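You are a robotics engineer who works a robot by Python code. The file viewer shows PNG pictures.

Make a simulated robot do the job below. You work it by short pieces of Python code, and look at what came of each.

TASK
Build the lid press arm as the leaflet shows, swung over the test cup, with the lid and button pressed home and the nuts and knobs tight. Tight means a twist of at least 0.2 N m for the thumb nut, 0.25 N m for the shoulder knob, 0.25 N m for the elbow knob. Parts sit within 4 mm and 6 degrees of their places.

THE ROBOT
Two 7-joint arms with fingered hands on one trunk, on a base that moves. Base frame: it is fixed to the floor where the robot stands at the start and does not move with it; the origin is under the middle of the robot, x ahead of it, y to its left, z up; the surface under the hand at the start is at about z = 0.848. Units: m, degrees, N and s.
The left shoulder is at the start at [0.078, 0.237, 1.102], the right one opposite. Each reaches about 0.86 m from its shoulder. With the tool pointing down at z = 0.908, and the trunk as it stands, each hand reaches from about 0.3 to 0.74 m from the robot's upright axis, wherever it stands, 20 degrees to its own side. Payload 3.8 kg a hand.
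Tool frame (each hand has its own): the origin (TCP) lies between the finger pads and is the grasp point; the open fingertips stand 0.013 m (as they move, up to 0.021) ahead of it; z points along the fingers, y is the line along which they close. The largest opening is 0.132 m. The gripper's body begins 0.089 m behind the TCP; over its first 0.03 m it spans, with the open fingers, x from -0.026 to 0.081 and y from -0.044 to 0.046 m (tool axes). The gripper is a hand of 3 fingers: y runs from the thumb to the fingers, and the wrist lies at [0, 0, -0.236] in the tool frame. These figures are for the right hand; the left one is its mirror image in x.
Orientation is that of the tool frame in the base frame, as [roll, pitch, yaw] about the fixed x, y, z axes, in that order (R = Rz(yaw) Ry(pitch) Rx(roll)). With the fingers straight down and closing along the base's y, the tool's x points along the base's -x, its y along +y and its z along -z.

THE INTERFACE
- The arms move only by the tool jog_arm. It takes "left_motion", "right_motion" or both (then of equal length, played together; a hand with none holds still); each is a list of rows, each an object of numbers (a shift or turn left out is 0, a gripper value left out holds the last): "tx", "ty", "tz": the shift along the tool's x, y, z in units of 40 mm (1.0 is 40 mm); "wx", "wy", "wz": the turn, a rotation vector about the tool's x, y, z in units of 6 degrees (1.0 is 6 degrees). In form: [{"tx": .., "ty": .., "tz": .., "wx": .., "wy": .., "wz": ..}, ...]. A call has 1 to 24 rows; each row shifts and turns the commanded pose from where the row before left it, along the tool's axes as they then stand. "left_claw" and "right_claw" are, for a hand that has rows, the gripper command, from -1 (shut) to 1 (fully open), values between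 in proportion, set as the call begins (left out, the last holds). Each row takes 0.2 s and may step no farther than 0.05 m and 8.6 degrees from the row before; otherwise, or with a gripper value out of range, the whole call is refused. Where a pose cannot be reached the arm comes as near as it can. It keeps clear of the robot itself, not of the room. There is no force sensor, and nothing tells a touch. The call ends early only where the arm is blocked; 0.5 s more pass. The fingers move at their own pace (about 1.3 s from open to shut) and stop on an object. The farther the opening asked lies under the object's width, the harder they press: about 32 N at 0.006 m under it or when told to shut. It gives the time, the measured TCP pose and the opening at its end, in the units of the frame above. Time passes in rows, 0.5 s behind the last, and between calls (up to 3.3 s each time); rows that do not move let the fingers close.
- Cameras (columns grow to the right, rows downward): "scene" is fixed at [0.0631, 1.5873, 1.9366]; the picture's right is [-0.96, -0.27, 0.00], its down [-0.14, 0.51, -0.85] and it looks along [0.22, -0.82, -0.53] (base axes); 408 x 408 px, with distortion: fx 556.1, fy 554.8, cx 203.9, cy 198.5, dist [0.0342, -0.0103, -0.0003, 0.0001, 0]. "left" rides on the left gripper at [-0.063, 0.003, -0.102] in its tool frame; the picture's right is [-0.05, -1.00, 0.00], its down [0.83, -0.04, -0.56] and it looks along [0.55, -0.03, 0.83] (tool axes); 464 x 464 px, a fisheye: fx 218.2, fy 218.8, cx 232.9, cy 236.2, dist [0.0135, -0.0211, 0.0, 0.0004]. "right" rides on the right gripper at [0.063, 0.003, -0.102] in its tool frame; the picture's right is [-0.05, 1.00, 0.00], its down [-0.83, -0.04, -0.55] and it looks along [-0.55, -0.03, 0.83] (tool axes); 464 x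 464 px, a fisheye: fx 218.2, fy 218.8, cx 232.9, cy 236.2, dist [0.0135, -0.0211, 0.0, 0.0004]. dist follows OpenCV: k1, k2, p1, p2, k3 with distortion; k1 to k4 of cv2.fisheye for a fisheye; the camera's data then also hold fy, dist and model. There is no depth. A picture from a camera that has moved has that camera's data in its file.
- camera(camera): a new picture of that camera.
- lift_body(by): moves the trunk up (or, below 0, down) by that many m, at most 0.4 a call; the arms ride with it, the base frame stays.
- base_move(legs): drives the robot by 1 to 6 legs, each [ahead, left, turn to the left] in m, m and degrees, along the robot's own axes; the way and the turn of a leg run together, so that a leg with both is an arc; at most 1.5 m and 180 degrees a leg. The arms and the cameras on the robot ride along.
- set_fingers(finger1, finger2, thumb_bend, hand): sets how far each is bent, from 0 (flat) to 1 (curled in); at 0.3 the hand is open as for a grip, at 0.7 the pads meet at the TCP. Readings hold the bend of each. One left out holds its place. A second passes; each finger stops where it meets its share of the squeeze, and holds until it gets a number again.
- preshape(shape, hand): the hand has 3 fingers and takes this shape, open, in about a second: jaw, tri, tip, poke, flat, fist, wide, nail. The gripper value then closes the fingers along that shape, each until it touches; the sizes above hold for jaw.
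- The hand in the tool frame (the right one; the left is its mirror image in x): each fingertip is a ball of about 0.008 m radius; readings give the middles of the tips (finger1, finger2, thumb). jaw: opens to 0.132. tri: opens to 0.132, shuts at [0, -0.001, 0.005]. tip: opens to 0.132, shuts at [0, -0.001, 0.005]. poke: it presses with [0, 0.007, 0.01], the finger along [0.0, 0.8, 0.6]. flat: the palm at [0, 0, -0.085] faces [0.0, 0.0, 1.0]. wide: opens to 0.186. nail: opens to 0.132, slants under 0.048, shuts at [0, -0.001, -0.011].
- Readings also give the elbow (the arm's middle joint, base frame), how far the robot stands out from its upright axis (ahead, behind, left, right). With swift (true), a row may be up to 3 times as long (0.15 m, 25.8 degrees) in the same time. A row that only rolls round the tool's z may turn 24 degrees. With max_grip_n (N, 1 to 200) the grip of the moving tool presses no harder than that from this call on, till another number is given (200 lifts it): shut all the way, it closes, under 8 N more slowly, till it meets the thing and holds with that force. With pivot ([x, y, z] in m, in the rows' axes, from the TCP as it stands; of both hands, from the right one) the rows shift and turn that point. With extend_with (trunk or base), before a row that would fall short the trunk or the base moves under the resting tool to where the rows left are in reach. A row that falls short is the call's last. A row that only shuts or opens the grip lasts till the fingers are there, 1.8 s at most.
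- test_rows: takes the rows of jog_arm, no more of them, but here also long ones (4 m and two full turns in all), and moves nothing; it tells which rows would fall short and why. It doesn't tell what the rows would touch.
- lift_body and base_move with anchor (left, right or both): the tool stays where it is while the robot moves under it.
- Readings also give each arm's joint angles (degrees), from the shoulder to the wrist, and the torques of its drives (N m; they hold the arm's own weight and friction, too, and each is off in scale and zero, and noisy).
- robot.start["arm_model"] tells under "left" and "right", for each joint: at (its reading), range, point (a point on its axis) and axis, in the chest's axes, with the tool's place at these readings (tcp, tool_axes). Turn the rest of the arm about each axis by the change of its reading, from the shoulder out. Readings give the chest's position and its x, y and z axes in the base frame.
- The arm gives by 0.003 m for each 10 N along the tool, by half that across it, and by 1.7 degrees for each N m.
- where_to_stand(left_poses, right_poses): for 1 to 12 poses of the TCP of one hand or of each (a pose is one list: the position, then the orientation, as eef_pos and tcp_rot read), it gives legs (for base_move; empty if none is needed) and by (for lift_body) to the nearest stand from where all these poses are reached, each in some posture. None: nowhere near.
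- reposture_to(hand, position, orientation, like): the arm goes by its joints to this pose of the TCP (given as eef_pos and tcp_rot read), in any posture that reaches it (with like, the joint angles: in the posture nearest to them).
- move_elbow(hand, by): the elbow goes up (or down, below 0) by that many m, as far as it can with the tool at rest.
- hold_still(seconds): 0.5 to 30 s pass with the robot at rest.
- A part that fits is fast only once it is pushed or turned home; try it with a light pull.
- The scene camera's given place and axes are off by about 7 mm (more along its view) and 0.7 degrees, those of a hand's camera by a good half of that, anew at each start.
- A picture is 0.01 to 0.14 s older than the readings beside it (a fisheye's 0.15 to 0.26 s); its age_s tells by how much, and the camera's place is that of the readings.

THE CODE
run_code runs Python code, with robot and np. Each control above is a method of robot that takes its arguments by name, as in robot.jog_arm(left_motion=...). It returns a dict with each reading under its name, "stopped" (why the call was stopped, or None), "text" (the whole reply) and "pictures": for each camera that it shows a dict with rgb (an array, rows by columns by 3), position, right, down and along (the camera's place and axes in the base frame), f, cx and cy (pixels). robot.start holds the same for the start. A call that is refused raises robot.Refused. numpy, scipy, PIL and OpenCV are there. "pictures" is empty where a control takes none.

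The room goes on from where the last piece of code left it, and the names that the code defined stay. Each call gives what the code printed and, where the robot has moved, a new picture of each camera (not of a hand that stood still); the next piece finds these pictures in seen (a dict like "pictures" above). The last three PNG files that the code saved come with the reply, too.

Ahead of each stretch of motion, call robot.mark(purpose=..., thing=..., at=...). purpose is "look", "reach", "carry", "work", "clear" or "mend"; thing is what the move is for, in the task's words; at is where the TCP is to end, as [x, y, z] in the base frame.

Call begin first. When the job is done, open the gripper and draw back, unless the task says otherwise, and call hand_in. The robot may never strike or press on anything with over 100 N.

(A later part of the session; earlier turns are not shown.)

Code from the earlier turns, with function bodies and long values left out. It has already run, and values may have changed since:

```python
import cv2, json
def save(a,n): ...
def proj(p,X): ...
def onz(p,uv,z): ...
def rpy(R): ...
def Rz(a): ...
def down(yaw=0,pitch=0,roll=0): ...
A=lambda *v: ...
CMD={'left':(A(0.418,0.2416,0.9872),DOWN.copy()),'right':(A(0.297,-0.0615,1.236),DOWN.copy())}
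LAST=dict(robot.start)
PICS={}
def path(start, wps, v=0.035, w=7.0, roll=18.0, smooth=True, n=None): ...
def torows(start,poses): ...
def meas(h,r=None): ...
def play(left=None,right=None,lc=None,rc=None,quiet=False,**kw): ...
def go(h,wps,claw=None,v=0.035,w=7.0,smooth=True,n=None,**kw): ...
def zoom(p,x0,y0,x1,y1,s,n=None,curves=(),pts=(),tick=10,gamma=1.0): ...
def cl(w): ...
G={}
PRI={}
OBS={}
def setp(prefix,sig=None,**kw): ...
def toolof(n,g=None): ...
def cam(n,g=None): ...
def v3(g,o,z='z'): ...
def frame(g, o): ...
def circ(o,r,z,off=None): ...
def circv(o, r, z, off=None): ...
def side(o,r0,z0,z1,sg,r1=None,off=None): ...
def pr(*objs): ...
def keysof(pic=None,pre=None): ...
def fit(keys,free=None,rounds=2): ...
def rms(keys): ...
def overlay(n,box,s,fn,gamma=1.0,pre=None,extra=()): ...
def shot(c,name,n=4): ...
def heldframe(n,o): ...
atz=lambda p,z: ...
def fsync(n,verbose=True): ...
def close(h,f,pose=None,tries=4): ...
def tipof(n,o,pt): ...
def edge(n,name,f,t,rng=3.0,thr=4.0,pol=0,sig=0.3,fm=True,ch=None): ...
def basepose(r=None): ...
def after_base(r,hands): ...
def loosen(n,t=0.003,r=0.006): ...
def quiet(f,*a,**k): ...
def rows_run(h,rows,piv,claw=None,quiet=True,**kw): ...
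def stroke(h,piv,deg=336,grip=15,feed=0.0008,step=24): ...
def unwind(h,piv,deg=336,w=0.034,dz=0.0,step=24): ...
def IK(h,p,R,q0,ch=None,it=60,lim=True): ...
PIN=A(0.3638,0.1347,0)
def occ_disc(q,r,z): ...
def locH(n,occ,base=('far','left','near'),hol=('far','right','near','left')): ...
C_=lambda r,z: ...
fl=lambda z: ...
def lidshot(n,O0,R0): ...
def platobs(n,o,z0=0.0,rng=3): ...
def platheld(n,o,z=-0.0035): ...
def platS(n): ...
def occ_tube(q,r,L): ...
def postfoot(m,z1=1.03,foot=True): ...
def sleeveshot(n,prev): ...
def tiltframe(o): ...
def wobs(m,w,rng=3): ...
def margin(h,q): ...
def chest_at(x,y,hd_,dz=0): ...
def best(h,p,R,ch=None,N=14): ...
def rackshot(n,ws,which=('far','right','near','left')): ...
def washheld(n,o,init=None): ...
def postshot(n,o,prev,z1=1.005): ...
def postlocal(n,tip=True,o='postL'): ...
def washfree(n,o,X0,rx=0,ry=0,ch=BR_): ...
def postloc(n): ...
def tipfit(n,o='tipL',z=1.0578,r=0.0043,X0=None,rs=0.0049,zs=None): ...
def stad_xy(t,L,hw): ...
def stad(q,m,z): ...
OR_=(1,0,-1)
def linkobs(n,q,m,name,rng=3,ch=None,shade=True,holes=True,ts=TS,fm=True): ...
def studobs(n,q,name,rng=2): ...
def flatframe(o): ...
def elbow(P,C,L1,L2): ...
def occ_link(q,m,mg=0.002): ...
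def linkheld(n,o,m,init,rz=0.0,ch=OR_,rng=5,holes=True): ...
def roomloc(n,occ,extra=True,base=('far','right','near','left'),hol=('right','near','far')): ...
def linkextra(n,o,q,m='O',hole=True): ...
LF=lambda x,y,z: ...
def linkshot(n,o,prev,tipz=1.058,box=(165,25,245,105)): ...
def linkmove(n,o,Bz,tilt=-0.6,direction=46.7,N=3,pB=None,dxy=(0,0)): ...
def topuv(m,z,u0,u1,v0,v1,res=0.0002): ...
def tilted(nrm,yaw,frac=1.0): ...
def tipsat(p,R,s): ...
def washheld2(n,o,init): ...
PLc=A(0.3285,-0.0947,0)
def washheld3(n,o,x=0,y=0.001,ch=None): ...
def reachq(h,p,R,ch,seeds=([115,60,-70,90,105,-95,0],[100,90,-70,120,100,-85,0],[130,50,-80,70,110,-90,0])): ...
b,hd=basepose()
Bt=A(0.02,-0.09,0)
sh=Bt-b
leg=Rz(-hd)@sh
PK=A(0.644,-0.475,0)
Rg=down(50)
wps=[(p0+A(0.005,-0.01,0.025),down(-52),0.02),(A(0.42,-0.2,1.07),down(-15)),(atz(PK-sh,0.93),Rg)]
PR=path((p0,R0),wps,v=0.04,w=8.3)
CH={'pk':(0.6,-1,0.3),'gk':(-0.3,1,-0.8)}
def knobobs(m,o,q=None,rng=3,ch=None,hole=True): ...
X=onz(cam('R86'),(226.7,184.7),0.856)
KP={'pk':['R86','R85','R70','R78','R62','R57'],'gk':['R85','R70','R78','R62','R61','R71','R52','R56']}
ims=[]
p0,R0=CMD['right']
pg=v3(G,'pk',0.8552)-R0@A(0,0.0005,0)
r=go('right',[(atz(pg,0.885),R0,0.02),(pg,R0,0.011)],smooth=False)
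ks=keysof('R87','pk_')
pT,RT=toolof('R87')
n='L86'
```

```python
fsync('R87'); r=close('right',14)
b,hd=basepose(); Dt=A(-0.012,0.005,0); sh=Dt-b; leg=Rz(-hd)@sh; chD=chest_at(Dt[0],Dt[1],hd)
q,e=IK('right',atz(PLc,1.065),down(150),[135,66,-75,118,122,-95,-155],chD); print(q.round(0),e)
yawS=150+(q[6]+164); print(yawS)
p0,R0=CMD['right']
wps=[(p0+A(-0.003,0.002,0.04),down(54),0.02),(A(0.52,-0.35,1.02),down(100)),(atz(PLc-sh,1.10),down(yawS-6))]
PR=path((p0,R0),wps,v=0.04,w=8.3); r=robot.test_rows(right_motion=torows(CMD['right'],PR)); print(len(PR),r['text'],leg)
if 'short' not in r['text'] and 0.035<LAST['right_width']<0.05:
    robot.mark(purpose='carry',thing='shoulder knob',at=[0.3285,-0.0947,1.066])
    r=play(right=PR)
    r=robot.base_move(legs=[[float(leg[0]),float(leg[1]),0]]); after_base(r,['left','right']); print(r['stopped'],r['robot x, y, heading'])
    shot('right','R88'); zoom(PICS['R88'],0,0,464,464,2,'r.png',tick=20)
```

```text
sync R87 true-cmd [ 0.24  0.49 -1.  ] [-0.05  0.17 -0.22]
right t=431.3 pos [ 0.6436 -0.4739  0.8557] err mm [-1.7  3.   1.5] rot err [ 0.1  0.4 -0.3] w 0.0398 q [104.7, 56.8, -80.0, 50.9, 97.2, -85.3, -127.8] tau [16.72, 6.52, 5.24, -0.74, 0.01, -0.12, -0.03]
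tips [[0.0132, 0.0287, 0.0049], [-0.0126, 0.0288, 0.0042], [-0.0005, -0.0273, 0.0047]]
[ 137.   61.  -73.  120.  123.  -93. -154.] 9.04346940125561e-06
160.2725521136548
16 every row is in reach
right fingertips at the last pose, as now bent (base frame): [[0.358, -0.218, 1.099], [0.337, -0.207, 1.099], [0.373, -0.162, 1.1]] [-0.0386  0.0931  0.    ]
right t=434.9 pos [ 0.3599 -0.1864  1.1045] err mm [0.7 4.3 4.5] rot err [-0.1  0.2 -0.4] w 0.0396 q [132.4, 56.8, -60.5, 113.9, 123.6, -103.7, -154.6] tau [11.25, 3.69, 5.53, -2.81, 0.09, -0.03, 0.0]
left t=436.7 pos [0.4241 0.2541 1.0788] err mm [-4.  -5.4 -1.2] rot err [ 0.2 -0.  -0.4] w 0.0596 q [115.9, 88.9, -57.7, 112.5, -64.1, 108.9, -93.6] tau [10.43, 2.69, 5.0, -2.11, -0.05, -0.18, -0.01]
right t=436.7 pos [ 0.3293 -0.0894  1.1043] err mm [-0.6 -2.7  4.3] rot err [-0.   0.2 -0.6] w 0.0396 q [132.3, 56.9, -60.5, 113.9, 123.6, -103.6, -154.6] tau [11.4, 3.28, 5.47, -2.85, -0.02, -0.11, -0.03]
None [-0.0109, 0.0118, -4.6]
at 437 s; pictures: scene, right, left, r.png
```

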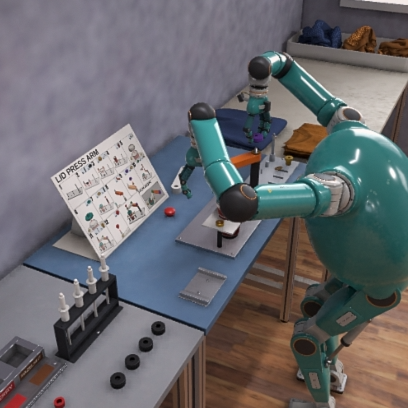

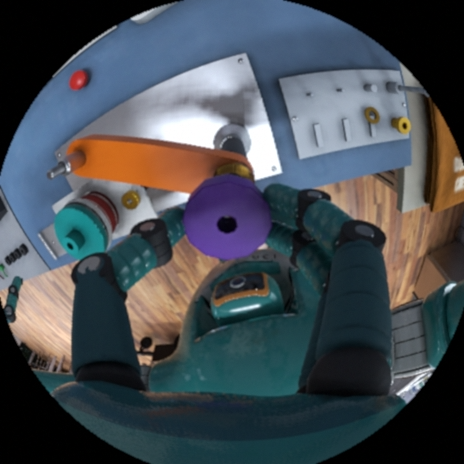

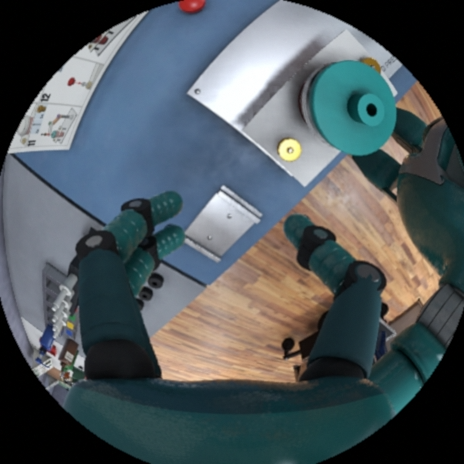

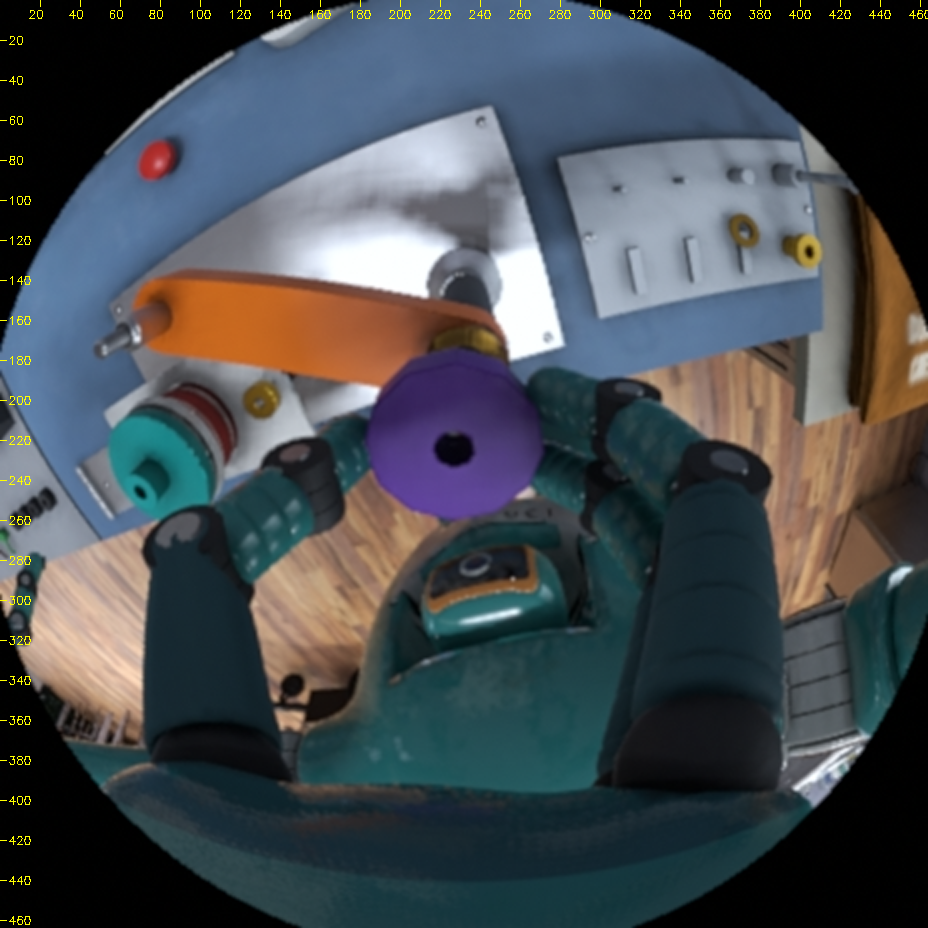

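```python
def knobheld(n,o,k,init=(0.0003,0.0005,-0.0017),sz=0.0006):
    for kk in keysof(n,o+'_'): del OBS[kk]
    setp(o,x=(init[0],0.002),y=(init[1],0.002),z=(init[2],sz),rx=(0,0.02),ry=(0,0.02)); q=heldframe(n,o)
    for r_ in (3,1.8):
        edge(n,o+'_t',circv(q,k+'.r',-0.0008),np.r_[np.arange(135,226,5.)],rng=r_,ch=CH[k],fm=False)
        edge(n,o+'_b',circv(q,k+'.r',G[k+'.zb']-G[k+'.z']),np.arange(-50,45,5.),rng=r_,ch=CH[k],fm=False)
        edge(n,o+'_h',circ(q,k+'.ri',0),np.arange(0,360,15.),rng=r_,fm=False,sig=0.3)
        fit(keysof(n,o+'_'),free=[o+'.'],rounds=2)
    rms(keysof(n,o+'_')); pr(o); return q
def armloc(n,occ,link=True,hol=('right','near','far')):
    quiet(roomloc,n,occ+[occ_link('olS','O'),occ_tube('post@',0.019,0.2),occ_disc('platS',0.05,0.997),occ_disc('cupS',0.049,0.976)],extra=False,hol=hol)
    rms([k for k in keysof(n) if k[1].startswith(('base','holS','rack'))])
    if link:
        for a in ('x','y'): PRI['olS.'+a]=(PLc['xy'.index(a)],0.002)
        PRI['olS.z']=(1.0388,0.0005); PICS[n]['occ']=occ
        for k in [k for k in OBS if k[1].startswith('olS')]: del OBS[k]
        for r_ in (5,2):
            linkobs(n,'olS','O','olS',rng=r_,ch=OR_,holes=False); fit(keysof(n,'olS'),free=['olS.'],rounds=2)
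        linkextra(n,'olS','olS',hole=False)
        for k in [k for k in keysof(n,'olS') if '_u' in k[1]]: del OBS[k]
        fit(keysof(n,'olS'),free=['olS.'],rounds=2); rms(keysof(n,'olS')); pr('olS'); O,M=frame(G,'olS'); print('dir %.2f'%np.degrees(G['olS.a']),'elbow',(O+M[:,0]*G['O.L']).round(4))
n='R88'; q=knobheld(n,'hk88','pk'); armloc(n,[occ_disc(q,0.026,0),occ_disc(q,0.026,-0.013)])
PICS[n]['occ']=[]; setp('postL',x=(PLc[0],0.003),y=(PLc[1],0.003))
for sg in (1,-1): edge(n,'postL_s%d'%sg,side('postL',0.0158,0.905,0.955,sg),np.linspace(0,1,12),rng=3,fm=False)
edge(n,'postL_b',circv('postL',0.0158,0.8978),np.arange(-60,61,10.),rng=1.5,fm=False,sig=0.6)
edge(n,'postL_w',circv('postL',0.0158,1.039),np.arange(-65,66,8.),rng=3,fm=False,ch=(-0.6,1,0),sig=0.3)
fit(keysof(n,'postL'),free=['postL.'],rounds=3); rms(keysof(n,'postL')); pr('postL')
X,ax=tipof(n,'hk88',(0,0,-0.0165)); print('knob bottom',X.round(4),((X-v3(G,'postL',0.))*1e3).round(1),np.degrees(ax[:2]).round(1))
for k in keysof(n,'platS'): del OBS[k]
setp('platS',x=(0.3635,0.003),y=(0.1344,0.003),dz=(0.1505,0.001)); platS(n)
overlay(n,(40,100,290,270),4,'a.png')
```

```text
R88/hk88_t 19 0.34; R88/hk88_b 12 0.73; R88/hk88_h 23 0.38
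hk88 x=0.7(0.1) y=0.7(0.1) z=-2.1(0.2) rx=7.3(7.7) ry=-26.8(6.5)
R88/base_far 51 0.13; R88/base_right 60 0.14; R88/base_near 12 0.13; R88/base_left 16 0.30; R88/holS_right 25 0.77; R88/holS_near 10 0.47; R88/holS_far 29 0.51; R88/rack_far 39 0.12; R88/rack_left 40 0.12
R88/olS_t 26 0.57; R88/olS_b 21 0.43; R88/olS_sb 15 0.38; R88/olS_s1 6 0.46; R88/olS_s-1 5 0.08
olS x=327.6(0.3) y=-93.2(0.2) z=1038.9(0.4) a=834.1(2.1) rx=1.6(5.2) ry=16.6(4.6)
dir 47.79 elbow [0.4222 0.0111 1.0365]
R88/postL_s1 6 0.38; R88/postL_s-1 12 0.21; R88/postL_b 12 0.48; R88/postL_w 15 0.64
postL x=326.4(0.1) y=-94.5(0.1)
knob bottom [ 0.329  -0.091   1.0913] [   2.6    3.5 1091.3] [ 1.6 -1.2]
R88/platS_o 21 0.62; R88/platS_b 27 1.06; R88/platS_h 24 0.95
platS x=363.8(0.2) y=123.4(0.5) dz=155.5(0.5)
at 437 s; pictures: a.png
```

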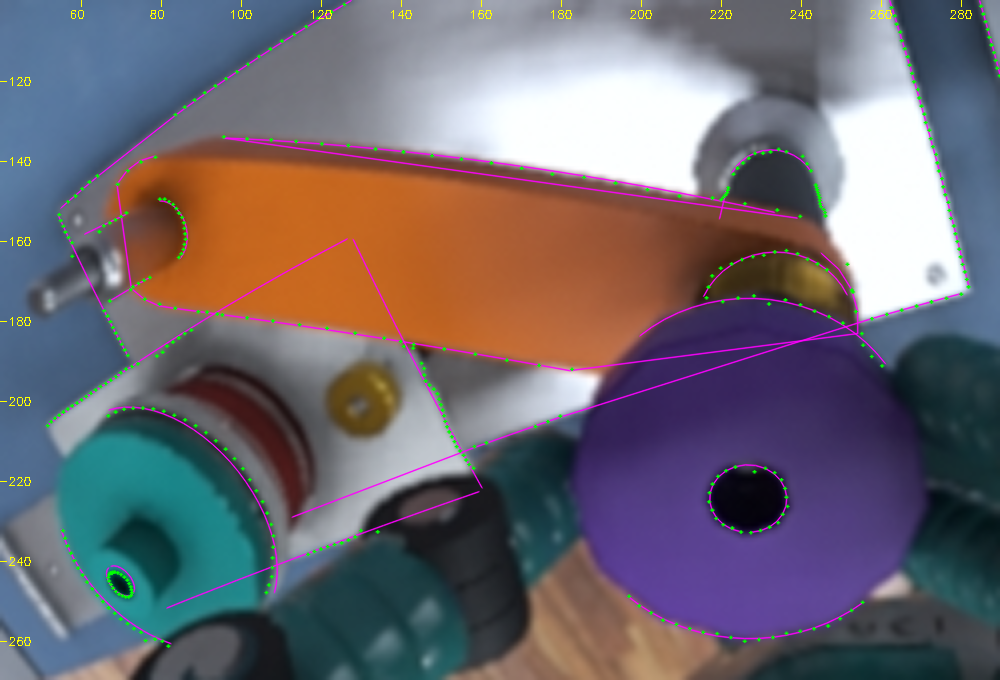

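```python
fsync('R88'); PK0=A(0.3277,-0.0942,0); pT,RT=toolof('R88'); Rk=Rz(6)@CMD['right'][1]; pivK=A(0.0004,0.0007,0)
tg=atz(PK0,0)-Rz(6)@RT@(pivK+A(0,0,0.015)); tg[2]=1.078
r=go('right',[(atz(tg,1.09),Rk),(tg,Rk)],v=0.007,smooth=False)
def knobshot(n,o,k='pk',ax0=None,zw=1.039):
    shot('right',n); q=quiet(knobheld,n,o,k); q=o+'@'+n; pr(o); quiet(armloc,n,[occ_disc(q,G[k+'.r']+0.0025,0),occ_disc(q,G[k+'.r']+0.0025,-0.013)])
    p,T_=toolof(n); X=p+T_@(pivK+A(0,0,0.015)); print(n,'tcp',p.round(4),'true-cmd',((p-CMD['right'][0])*1e3).round(1),'knob-axis',((X-(PK0 if ax0 is None else ax0))*1e3).round(1)[:2],'link origin',(v3(G,'olS')*1e3).round(1),'dir %.2f'%np.degrees(G['olS.a']),LAST['right_joint torques'],LAST['right_joint angles'][6])
    overlay(n,(120,110,300,280),5,'a.png')
knobshot('R89','hk89')
```

```text
sync R88 true-cmd [-0.8  -3.69  5.65] [ 0.12  0.36 -0.65]
right t=438.5 pos [ 0.329  -0.0929  1.0777] err mm [ 1.3  0.5 -0.3] rot err [-0.1  0.1 -0.7] w 0.0396 q [128.4, 57.1, -59.8, 117.8, 120.8, -102.0, -159.0] tau [11.85, 3.16, 5.55, -2.52, -0.02, -0.06, 0.01]
hk89 x=0.0(0.1) y=0.6(0.1) z=-1.1(0.2) rx=7.9(8.1) ry=-44.0(6.7)
R89 tcp [ 0.3277 -0.0931  1.0782] true-cmd [0.1 0.3 0.2] knob-axis [0.1 0.3] link origin [ 327.8  -92.9 1038.8] dir 47.71 [11.89, 3.14, 5.56, -2.72, 0.05, -0.11, -0.04] -159.0
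at 439 s; pictures: scene, right, a.png
```

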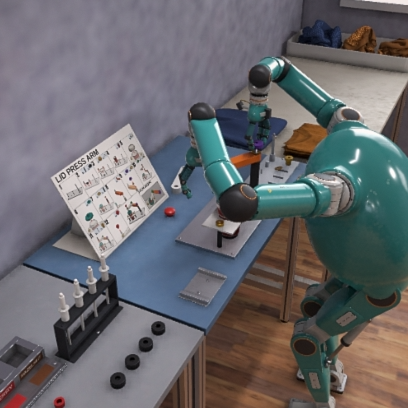

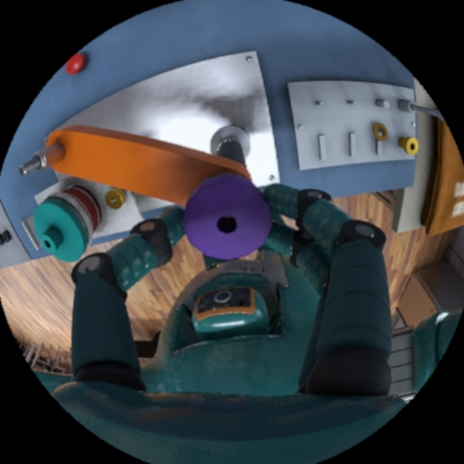

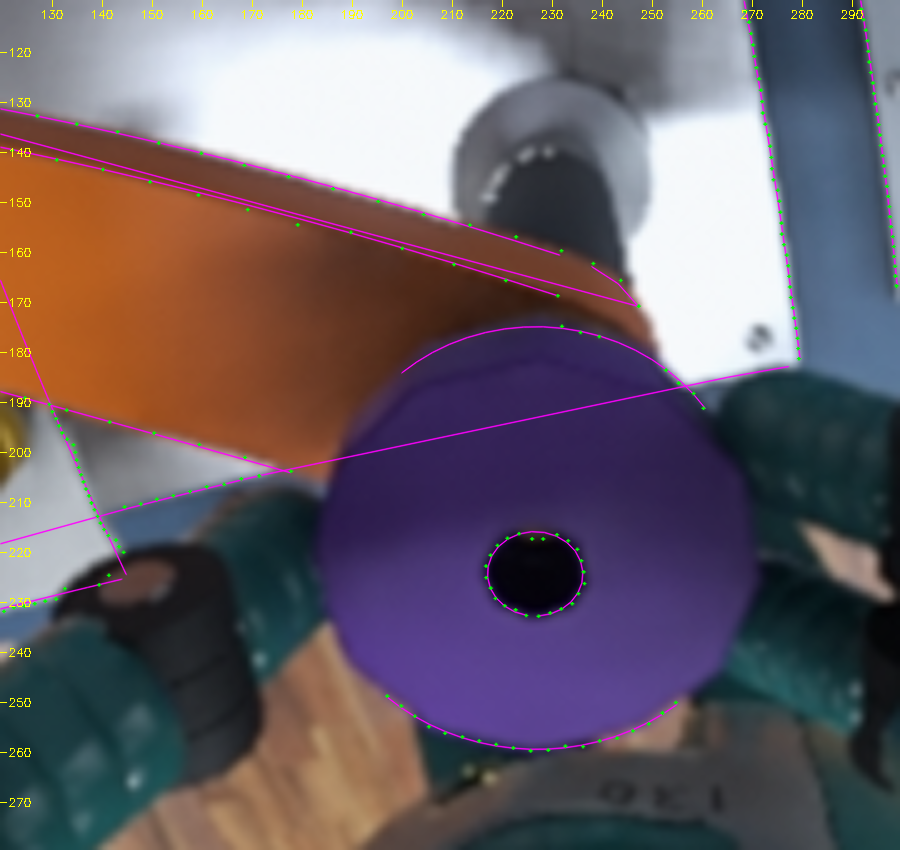

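```python
fsync('R89'); p0,R0=CMD['right']
r=go('right',[(atz(p0,1.068),R0)],v=0.0035,smooth=False)
knobshot('R90','hk90')
```

```text
sync R89 true-cmd [0.08 0.34 0.2 ] [ 0.03  0.4  -0.66]
right t=440.2 pos [ 0.3282 -0.0932  1.0658] err mm [ 0.5 -0.1 -2.2] rot err [-0.1  0.3 -0.7] w 0.0396 q [127.1, 57.1, -60.2, 119.1, 119.7, -101.1, -158.5] tau [12.69, 3.15, 5.98, -2.77, 0.01, -0.11, -0.04]
hk90 x=0.2(0.2) y=0.6(0.1) z=-1.1(0.3) rx=12.5(8.4) ry=-43.2(6.8)
R90 tcp [ 0.3275 -0.0934  1.0663] true-cmd [-0.3 -0.3 -1.7] knob-axis [-0.2 -0. ] link origin [ 327.6  -93.2 1038.8] dir 47.77 [12.52, 3.39, 6.21, -2.76, -0.01, 0.01, -0.05] -158.5
at 441 s; pictures: scene, right, a.png
```

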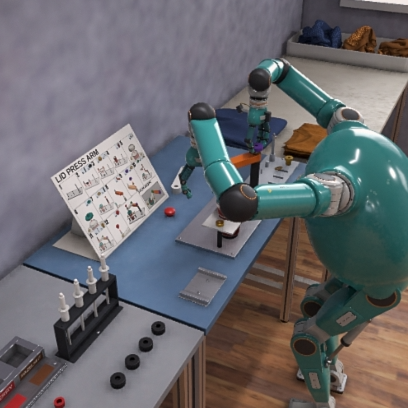

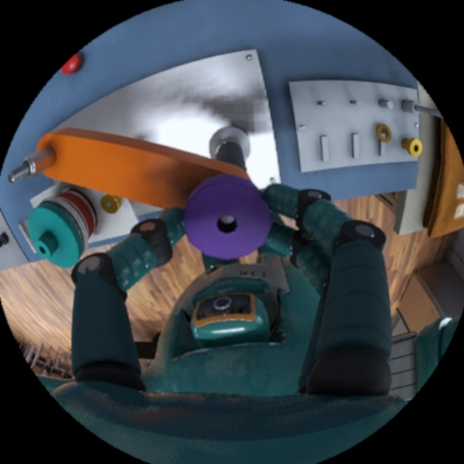

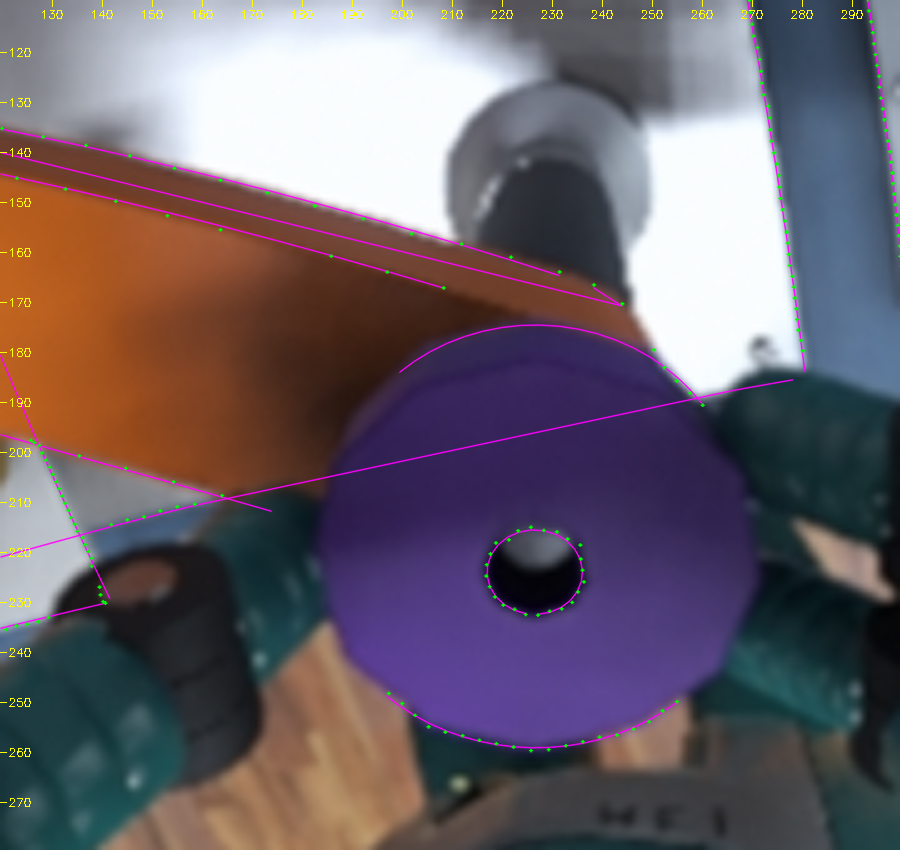

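```python
fsync('R90'); robot.mark(purpose='work',thing='shoulder knob',at=[0.3277,-0.0942,1.058])
r=rows_run('right',[dict(tz=0.0025/0.04)]*2,pivK,quiet=False)
r=rows_run('right',[dict(wz=330/14/6)]*7+[dict(tz=0.001/0.04)]+[dict(wz=330/14/6)]*7,pivK,quiet=False)
def knobz(n,k='pk',ax=None,z0=1.06,loc=None):
    shot('right',n); ax=PK0 if ax is None else ax; o='kz'+n[1:]; setp(o,x=(ax[0],0.0006),y=(ax[1],0.0006),z=(z0,0.004))
    oc=[occ_disc(o,G[k+'.r']+0.003,z0),occ_disc(o,G[k+'.r']+0.003,z0-0.013)]
    quiet(loc or armloc,n,oc); PICS[n]['occ']=[]
    for r_ in (5,2):
        edge(n,o+'_t',circv(o,k+'.r',lambda g:g[o+'.z']-0.0008),np.arange(135,226,5.),rng=r_,ch=CH[k],fm=False)
        edge(n,o+'_b',circv(o,k+'.r',lambda g:g[o+'.z']+G[k+'.zb']-G[k+'.z']),np.arange(-45,40,5.),rng=r_,ch=CH[k],fm=False)
        edge(n,o+'_h',circ(o,k+'.ri',o+'.z'),np.arange(0,360,15.),rng=min(r_,3),fm=False,sig=0.5)
        fit(keysof(n,o+'_'),free=[o+'.'],rounds=2)
    p,T_=toolof(n); print(n,'tcp',p.round(4),'true-cmd',((p-CMD['right'][0])*1e3).round(1),'knob top %.4f'%G[o+'.z'],'in tool',(T_.T@(v3(G,o)-p)*1e3).round(1),'link dir %.2f'%np.degrees(G['olS.a']),LAST['right_joint torques'])
    overlay(n,(150,140,310,290),5,'a.png',pre=o)
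knobz('R91',z0=1.062)
```

```text
sync R90 true-cmd [-0.26 -0.3  -1.67] [-0.11  0.38 -0.69]
right t=441.4 pos [ 0.3283 -0.0926  1.0652] err mm [0.8 0.8 3.9] rot err [-0.1  0.  -0.7] w 0.0401 q [126.9, 57.1, -60.1, 119.3, 119.3, -101.0, -158.4] tau [9.37, 2.73, 3.85, -1.28, 0.0, 0.24, -0.01]
right t=444.8 pos [ 0.3279 -0.0924  1.0633] err mm [0.8 1.2 3. ] rot err [ 0.2 -0.1 -0.7] w 0.0407 q [155.1, 62.3, -96.0, 120.3, 129.8, -80.0, 157.6] tau [8.61, 0.29, 3.4, -2.8, 0.01, 0.24, 0.05]
R91 tcp [ 0.3284 -0.0935  1.0648] true-cmd [1.3 0.  4.5] knob top 1.0680 in tool [ 0.3 -0.1 -3.2] link dir 47.56 [8.19, 0.36, 3.51, -2.7, -0.01, 0.32, -0.01]
at 445 s; pictures: scene, right, a.png
```

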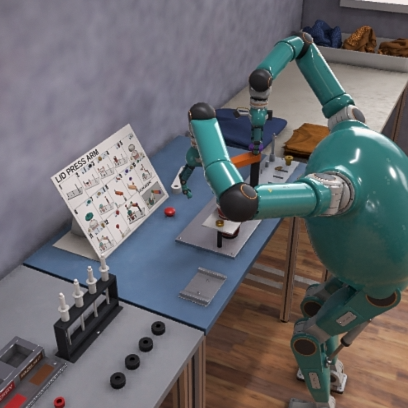

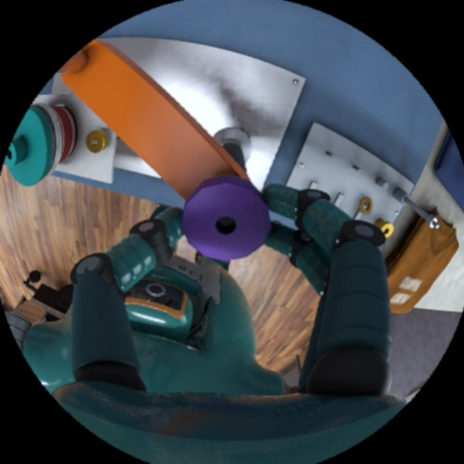

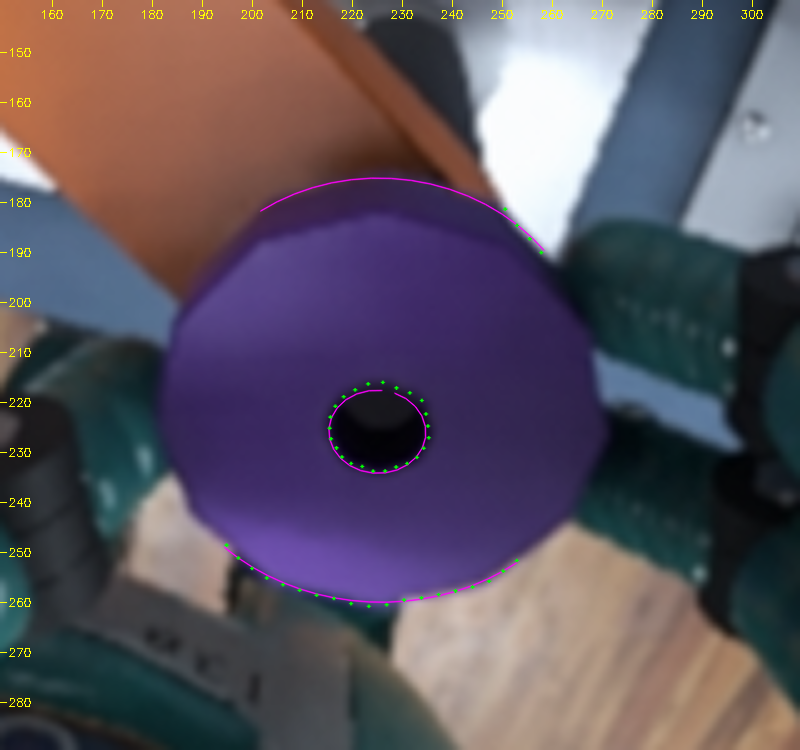

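```python
r=rows_run('right',[dict(tz=-0.0045/0.04)],pivK)
for i in range(2):
    r=unwind('right',pivK,330,w=0.056); print('unwound q7',r['right_joint angles'][6],'w',r['right_width'],np.round((meas('right')[0]-CMD['right'][0])*1e3,1))
    r=stroke('right',pivK,330,grip=12,feed=0.0013)
    if abs(r['right_joint torques'][6])>0.13 or max(np.abs(r['right_joint torques'][4:6]))>1.2: break
knobz('R92',z0=1.065)
```

```text
unwound q7 -156.7 w 0.0554 [ 1.5 -0.4  0.1]
stroke t=455.3 tau [0.04, -0.03, -0.03] w 0.0405 err [ 0.3 -0.3  0.6] rot [ 0.1  0.1 -0.6] q7 158.4 cmd z 1.0635
unwound q7 -156.1 w 0.0555 [ 0.2  0.4 -0. ]
stroke t=464.5 tau [-0.12, -0.16, 0.03] w 0.0408 err [ 0.   0.6 -0.4] rot [-0.   0.2 -0.6] q7 157.7 cmd z 1.0622
R92 tcp [ 0.328  -0.0942  1.0626] true-cmd [ 0.9 -0.6  0.4] knob top 1.0643 in tool [ 0.2  0.  -1.7] link dir 47.80 [9.78, 1.51, 4.99, -3.82, -0.04, -0.09, -0.04]
at 465 s; pictures: scene, a.png
```

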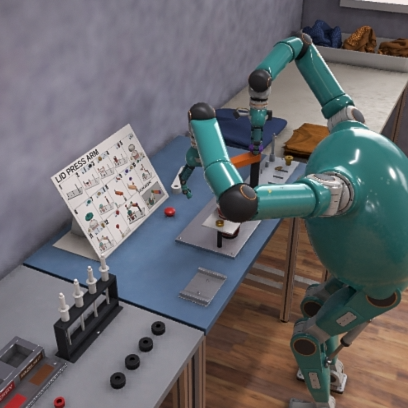

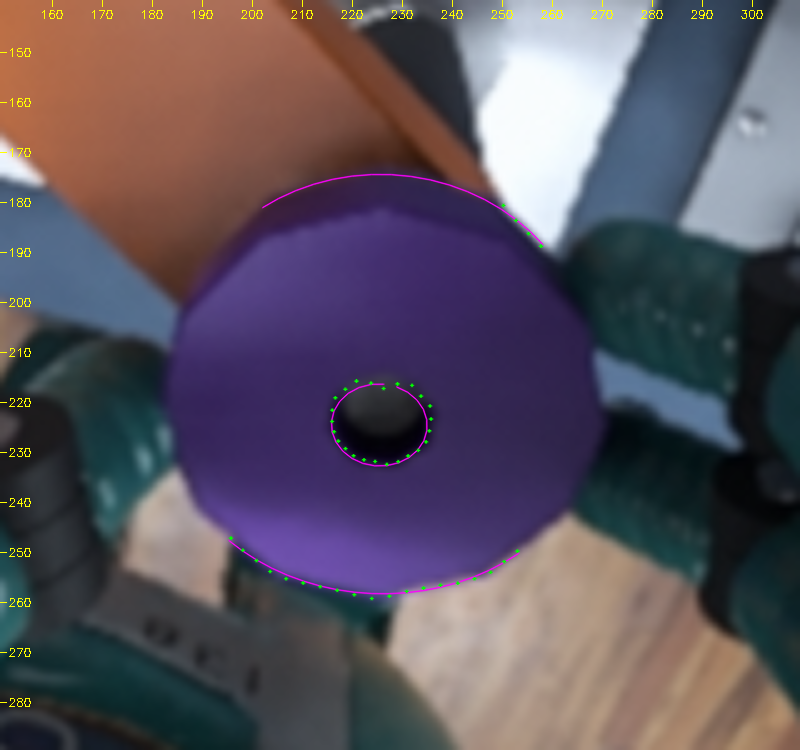

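```python
CMD['left']=(meas('left')[0]+A(0.001,0,0),CMD['left'][1]); EL0=A(0.4235,0.0095,0); Rl=down(47)
wps=[(A(0.43,0.17,1.115),down(-25)),(A(0.43,0.05,1.125),down(30)),(atz(EL0,1.112),Rl)]
PL=path(CMD['left'],wps,v=0.04,w=8.3); r=robot.test_rows(left_motion=torows(CMD['left'],PL+[(atz(EL0,1.058),Rl)])); print(len(PL),r['text'])
if 'short' not in r['text']:
    robot.mark(purpose='reach',thing='orange link',at=[0.4235,0.0095,1.058])
    r=play(left=PL,lc=cl(0.036)); shot('left','L93'); zoom(PICS['L93'],0,0,464,464,2,'l.png',tick=20)
```

```text
15 every row is in reach
left fingertips at the last pose, as now bent (base frame): [[0.401, 0.044, 1.052], [0.385, 0.027, 1.052], [0.449, -0.018, 1.053]]
left t=468.5 pos [0.4206 0.0092 1.1126] err mm [-2.9 -0.3  0.6] rot err [ 0.4 -0.1  0. ] w 0.0365 q [142.6, 51.5, -80.0, 94.8, -57.5, 97.9, 38.2] tau [14.02, 3.04, 5.12, -2.26, -0.09, -0.2, -0.01]
at 469 s; pictures: scene, left, l.png
```

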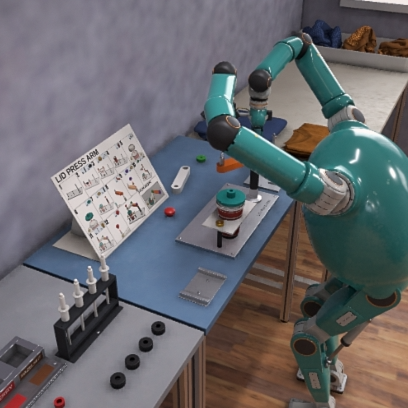

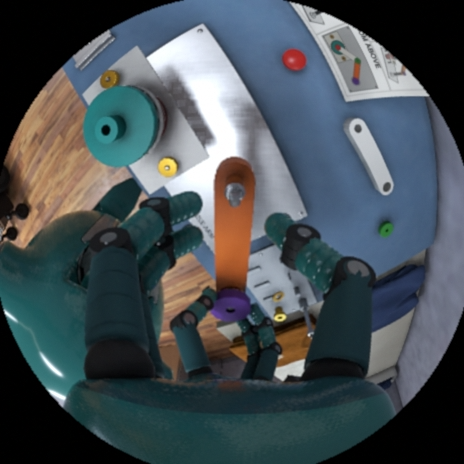

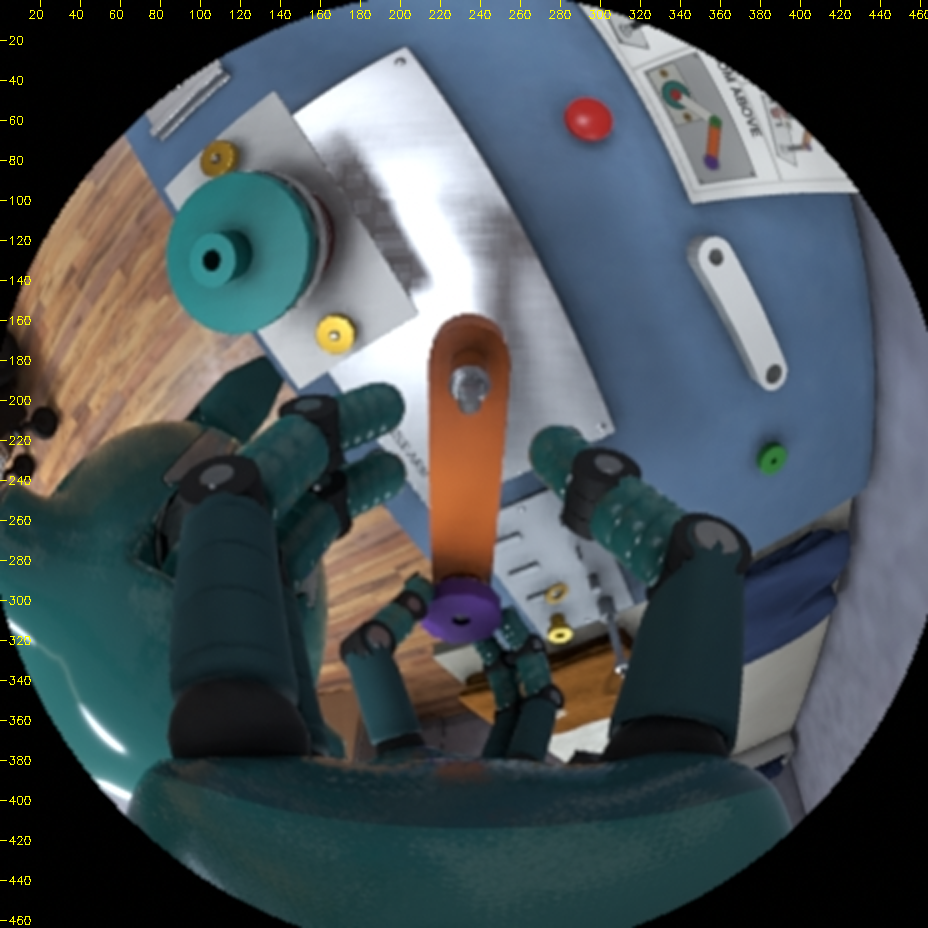

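```python
n='L93'; setp('platS',x=(0.3635,0.003),y=(0.1344,0.003),dz=(0.151,0.002))
quiet(roomloc,n,[occ_link('olS','O'),occ_disc('platS',0.05,0.997),occ_disc('cupS',0.049,0.976),occ_disc('kz92',0.03,1.064)],hol=('right','near','far','left')); rms(keysof(n)); pr('p'+n)
for k in [k for k in OBS if k[1].startswith('platS')]: del OBS[k]
def platS2(n,rng=3):
    PICS[n]['occ']=[]; Z=lambda k,d=0:(lambda g:g['plat.'+k]+g['platS.dz']+d)
    edge(n,'platS_h',circ('platS',0.0059,Z('zh')),np.arange(0,360,15.),rng=rng,fm=False,thr=2)
    edge(n,'platS_ht',circv('platS','plat.rh',Z('zh',-0.0003)),np.arange(-55,56,10.),rng=rng,fm=False)
    edge(n,'platS_hb',circv('platS','plat.rh',Z('z')),np.arange(-55,56,10.),rng=rng,fm=False)
    edge(n,'platS_o',circv('platS','plat.r',Z('z',-0.0005)),np.arange(125,236,5.) if n!='L86' else np.arange(180,260,5.),rng=rng,fm=False,ch=(1,-0.3,0),thr=15)
for rng in (4,2):
    for m in ('L70','L86','L93'): platS2(m,rng)
    ks=[k for k in OBS if k[1].startswith('platS')]; fit(ks,free=['platS.'],rounds=2)
rms(ks); pr('platS'); print('hub top',G['plat.zh']+G['platS.dz'])
for a in ('x','y'): PRI['olS.'+a]=(PLc['xy'.index(a)],0.001)
PICS[n]['occ']=[occ_disc('kz92',0.027,1.064),occ_disc('kz92',0.027,1.05)]
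for k in [k for k in OBS if k[1].startswith('olS')]: del OBS[k]
for r_ in (5,2): linkobs(n,'olS','O','olS',rng=r_,ch=OR_,holes=False); fit(keysof(n,'olS'),free=['olS.'],rounds=2)
edge(n,'olS_sb',circv('olS','O.rs',0.0,off=('O.L',0)),np.arange(-70,71,10.),rng=2.5,fm=False,sig=0.5); fit(keysof(n,'olS'),free=['olS.'],rounds=2); rms(keysof(n,'olS')); pr('olS')
O,M=frame(G,'olS'); E=O+M[:,0]*G['O.L']; print('dir %.2f'%np.degrees(G['olS.a']),'elbow',E.round(4),'to platen',np.linalg.norm((E-v3(G,'platS',0.))[:2]),'to pin',np.linalg.norm((E-PIN)[:2]),'white L',G['Wh.L'])
p,T_=toolof(n); print('elbow in tool',(T_.T@(E-p)*1e3).round(1))
overlay(n,(70,70,290,310),4,'a.png')
```

```text
L93/base_far 60 0.29; L93/base_right 14 0.17; L93/base_near 8 0.27; L93/base_left 30 0.07; L93/holS_right 48 0.23; L93/holS_near 18 0.63; L93/holS_far 43 0.63; L93/holS_left 49 0.44; L93/rack_far 12 0.29; L93/rack_left 16 0.33; L93/wl_t 33 0.16; L93/wl_b 21 0.35; L93/wl_n 12 0.08; L93/wl_h 24 0.24; L93/wl_g 24 0.19
pL93 tx=0.5(0.2) ty=-1.6(0.2) tz=0.6(0.1) rx=0.6(0.7) ry=-1.6(0.8) rz=1.1(0.4)
L70/platS_h 24 1.05; L70/platS_ht 4 0.36; L70/platS_hb 6 0.89; L70/platS_o 15 0.56; L86/platS_h 24 0.64; L86/platS_ht 12 0.29; L86/platS_hb 11 1.36; L86/platS_o 16 0.36; L93/platS_h 24 0.50; L93/platS_ht 12 0.24; L93/platS_hb 12 1.01; L93/platS_o 23 0.32
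platS x=362.4(0.1) y=134.3(0.1) dz=148.8(0.1)
hub top 1.0180693837776142
L93/olS_t 42 0.33; L93/olS_b 8 0.21; L93/olS_sb 9 1.13
olS x=327.2(0.2) y=-95.4(0.2) z=1038.7(0.5) a=831.3(2.2) rx=-7.7(10.8) ry=52.4(7.6)
dir 47.63 elbow [0.422  0.0084 1.0313] to platen 0.13925253485531575 to pin 0.13902892881903708 white L 0.14147691530642992
elbow in tool [ 0.7 -1.1 81.1]
at 469 s; pictures: a.png
```

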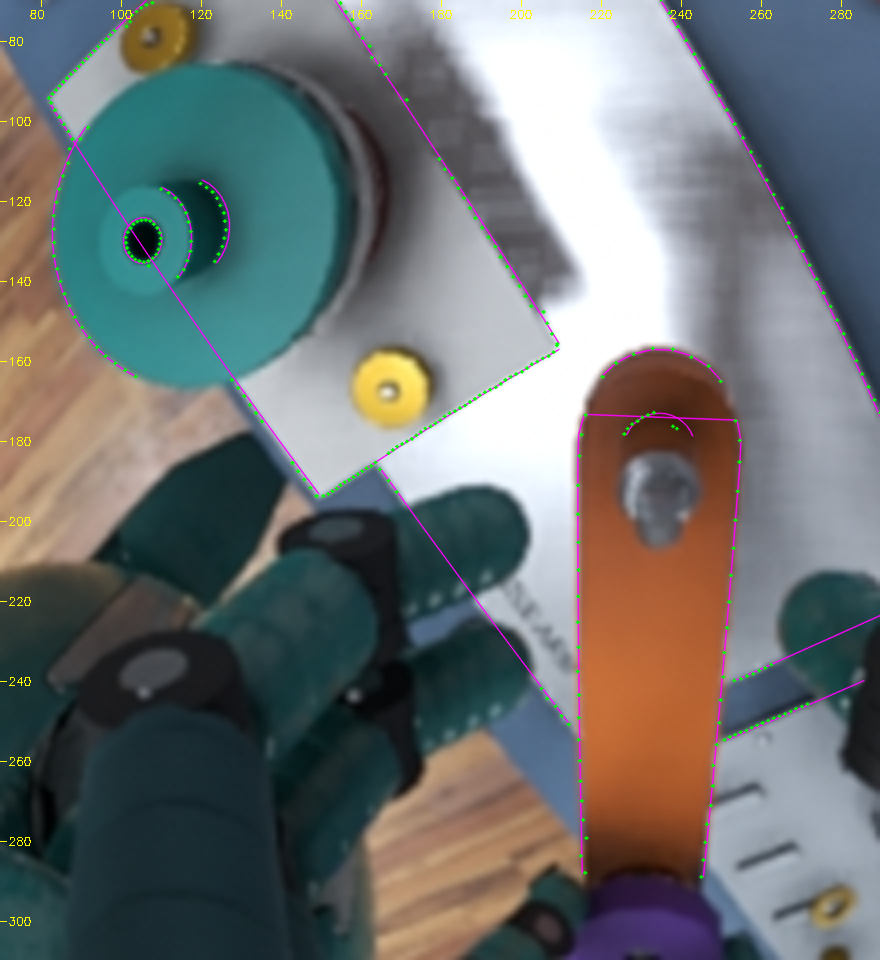

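```python
ps=[robot.camera(camera=c)['pictures'][c] for c in ('scene','left','right')]
save(cv2.resize(ps[0]['rgb'],None,fx=2.5,fy=2.5,interpolation=cv2.INTER_CUBIC),'a.png')
save(cv2.resize(ps[1]['rgb'],None,fx=2,fy=2,interpolation=cv2.INTER_CUBIC),'b.png')
save(cv2.resize(ps[2]['rgb'],None,fx=2,fy=2,interpolation=cv2.INTER_CUBIC),'c.png')
for h in ('left','right'): print(h,CMD[h][0].round(4),rpy(CMD[h][1]),meas(h)[0],LAST[h+'_joint angles'],LAST[h+'_joint torques'],LAST[h+'_width'])
pr('olS','O','Wh','pk','gk'); print(list(PICS)[-12:])
```

```text
left [0.4235 0.0095 1.112 ] [-180.    0. -133.] [0.4204 0.0094 1.1125] [142.6, 51.6, -80.0, 94.9, -57.5, 97.9, 38.1] [14.39, 3.06, 4.81, -2.62, -0.06, -0.06, 0.0] 0.0365
right [ 0.3271 -0.0936  1.0622] [180.       0.      10.4726] [ 0.3269 -0.093   1.0618] [154.8, 62.1, -95.8, 120.1, 129.9, -80.4, 157.6] [9.99, 1.98, 4.85, -3.62, -0.07, -0.06, 0.02] 0.0407
olS x=327.2(0.2) y=-95.4(0.2) z=1038.7(0.5) a=831.3(2.2) rx=-7.7(10.8) ry=52.4(7.6)
O L=140.8(0.1) hw=18.4(0.0) h=22.4(0.1) r0=8.3(0.0) rs=7.8(0.1) rt=4.5(0.1)
Wh L=141.5(0.1) hw=18.5(0.0) h=22.7(0.1) r0=7.9(0.1) r1=10.7(0.1)
pk x=644.7(0.7) y=-477.1(0.6) z=855.9(0.5) r=23.6(0.2) zb=844.1(0.5) ri=5.0(0.1)
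gk x=591.3(0.2) y=-343.8(0.1) z=857.4(0.2) r=18.1(0.1) zb=842.6(0.2) ri=2.6(0.3)
['R83', 'R84', 'R85', 'R86', 'L86', 'R87', 'R88', 'R89', 'R90', 'R91', 'R92', 'L93']
at 469 s; pictures: a.png, b.png, c.png
```

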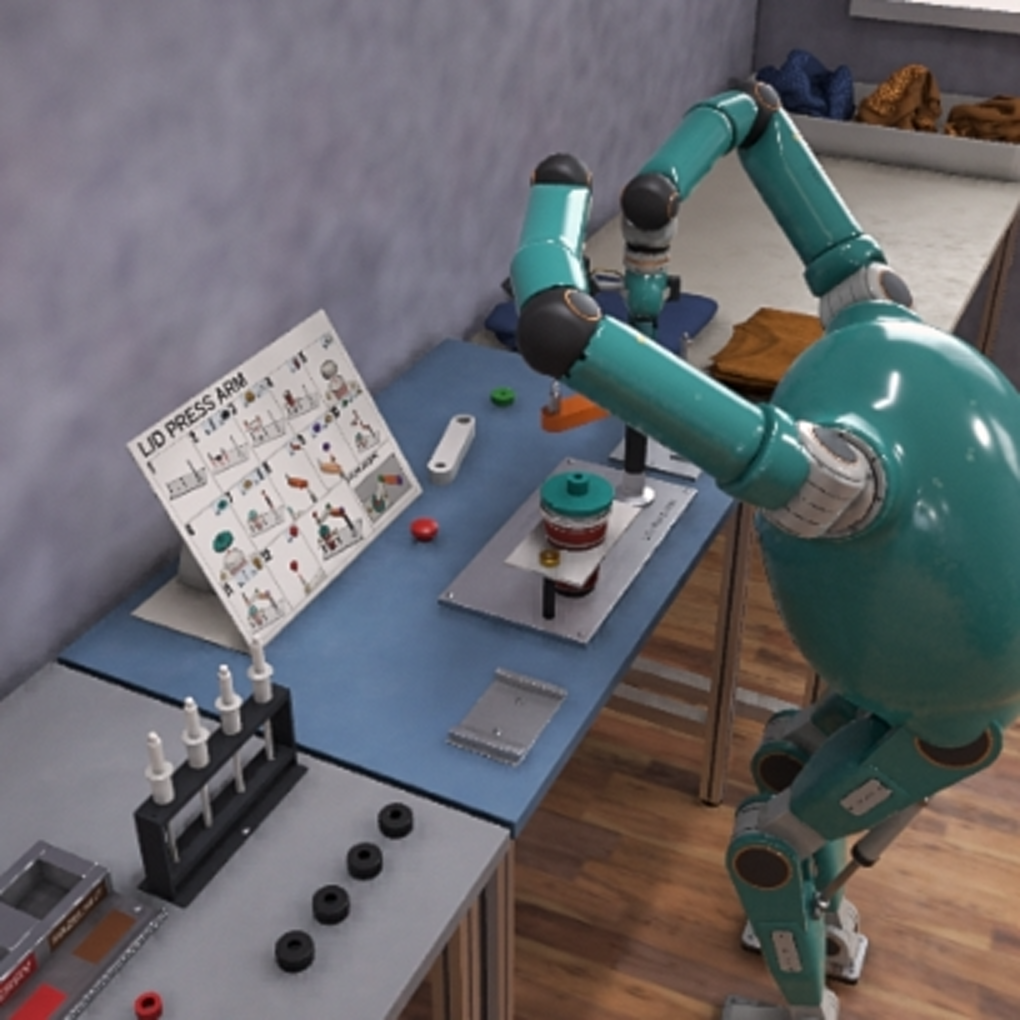

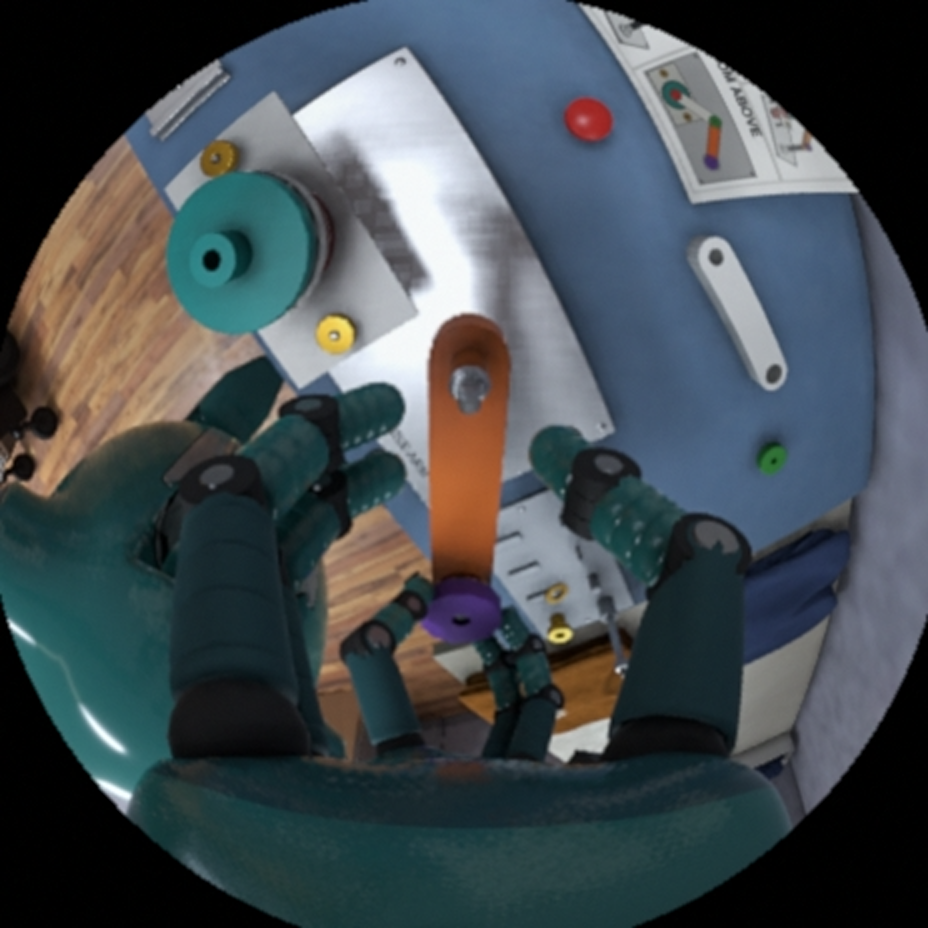

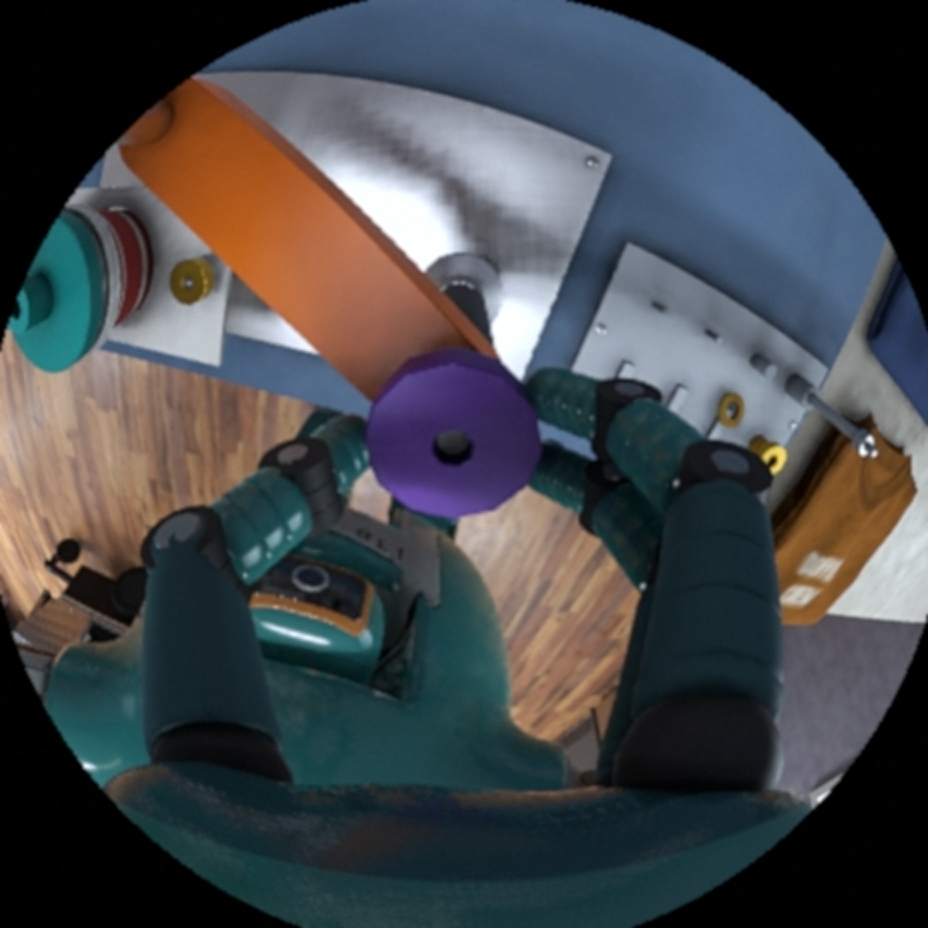

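```python
p,T=toolof('L93'); print(p.round(4),rpy(T),CMD['left'][0].round(4))
O,M=frame(G,'olS'); E=O+M[:,0]*G['O.L']; print('elbow',E.round(4),'axis',M[:,2].round(3))
S=E+M[:,2]*0.018; print('stud grip pt',S.round(4),'in tool',(T.T@(S-p)*1e3).round(1))
Rl=CMD['left'][1]
tgt=S-T@A(0,0.002,0.0045); print('tgt',tgt.round(4))
startL=(p,Rl)
psL=path(startL,[(atz(tgt,1.09),Rl),(tgt,Rl)],n=16)
rowsL=torows(startL,psL)
rowsR=[dict(tz=0.0)]*2+[dict(wz=-330/14/6)]*14
r=robot.test_rows(left_motion=rowsL,right_motion=rowsR); print(r['text'])
```

```text
[0.4214 0.0093 1.1125] [ 179.9451    0.2863 -133.3418] [0.4235 0.0095 1.112 ]
elbow [0.422  0.0084 1.0313] axis [0.03  0.044 0.999]
stud grip pt [0.4225 0.0092 1.0493] in tool [-0.4 -0.9 63.1]
tgt [0.424  0.0078 1.0538]
every row is in reach
left fingertips at the last pose, as now bent (base frame): [[0.412, 0.034, 1.047], [0.396, 0.017, 1.047], [0.443, -0.011, 1.048]]
right fingertips at the last pose, as now bent (base frame): [[0.329, -0.124, 1.057], [0.307, -0.115, 1.057], [0.338, -0.066, 1.058]]
at 469 s; pictures: scene
```

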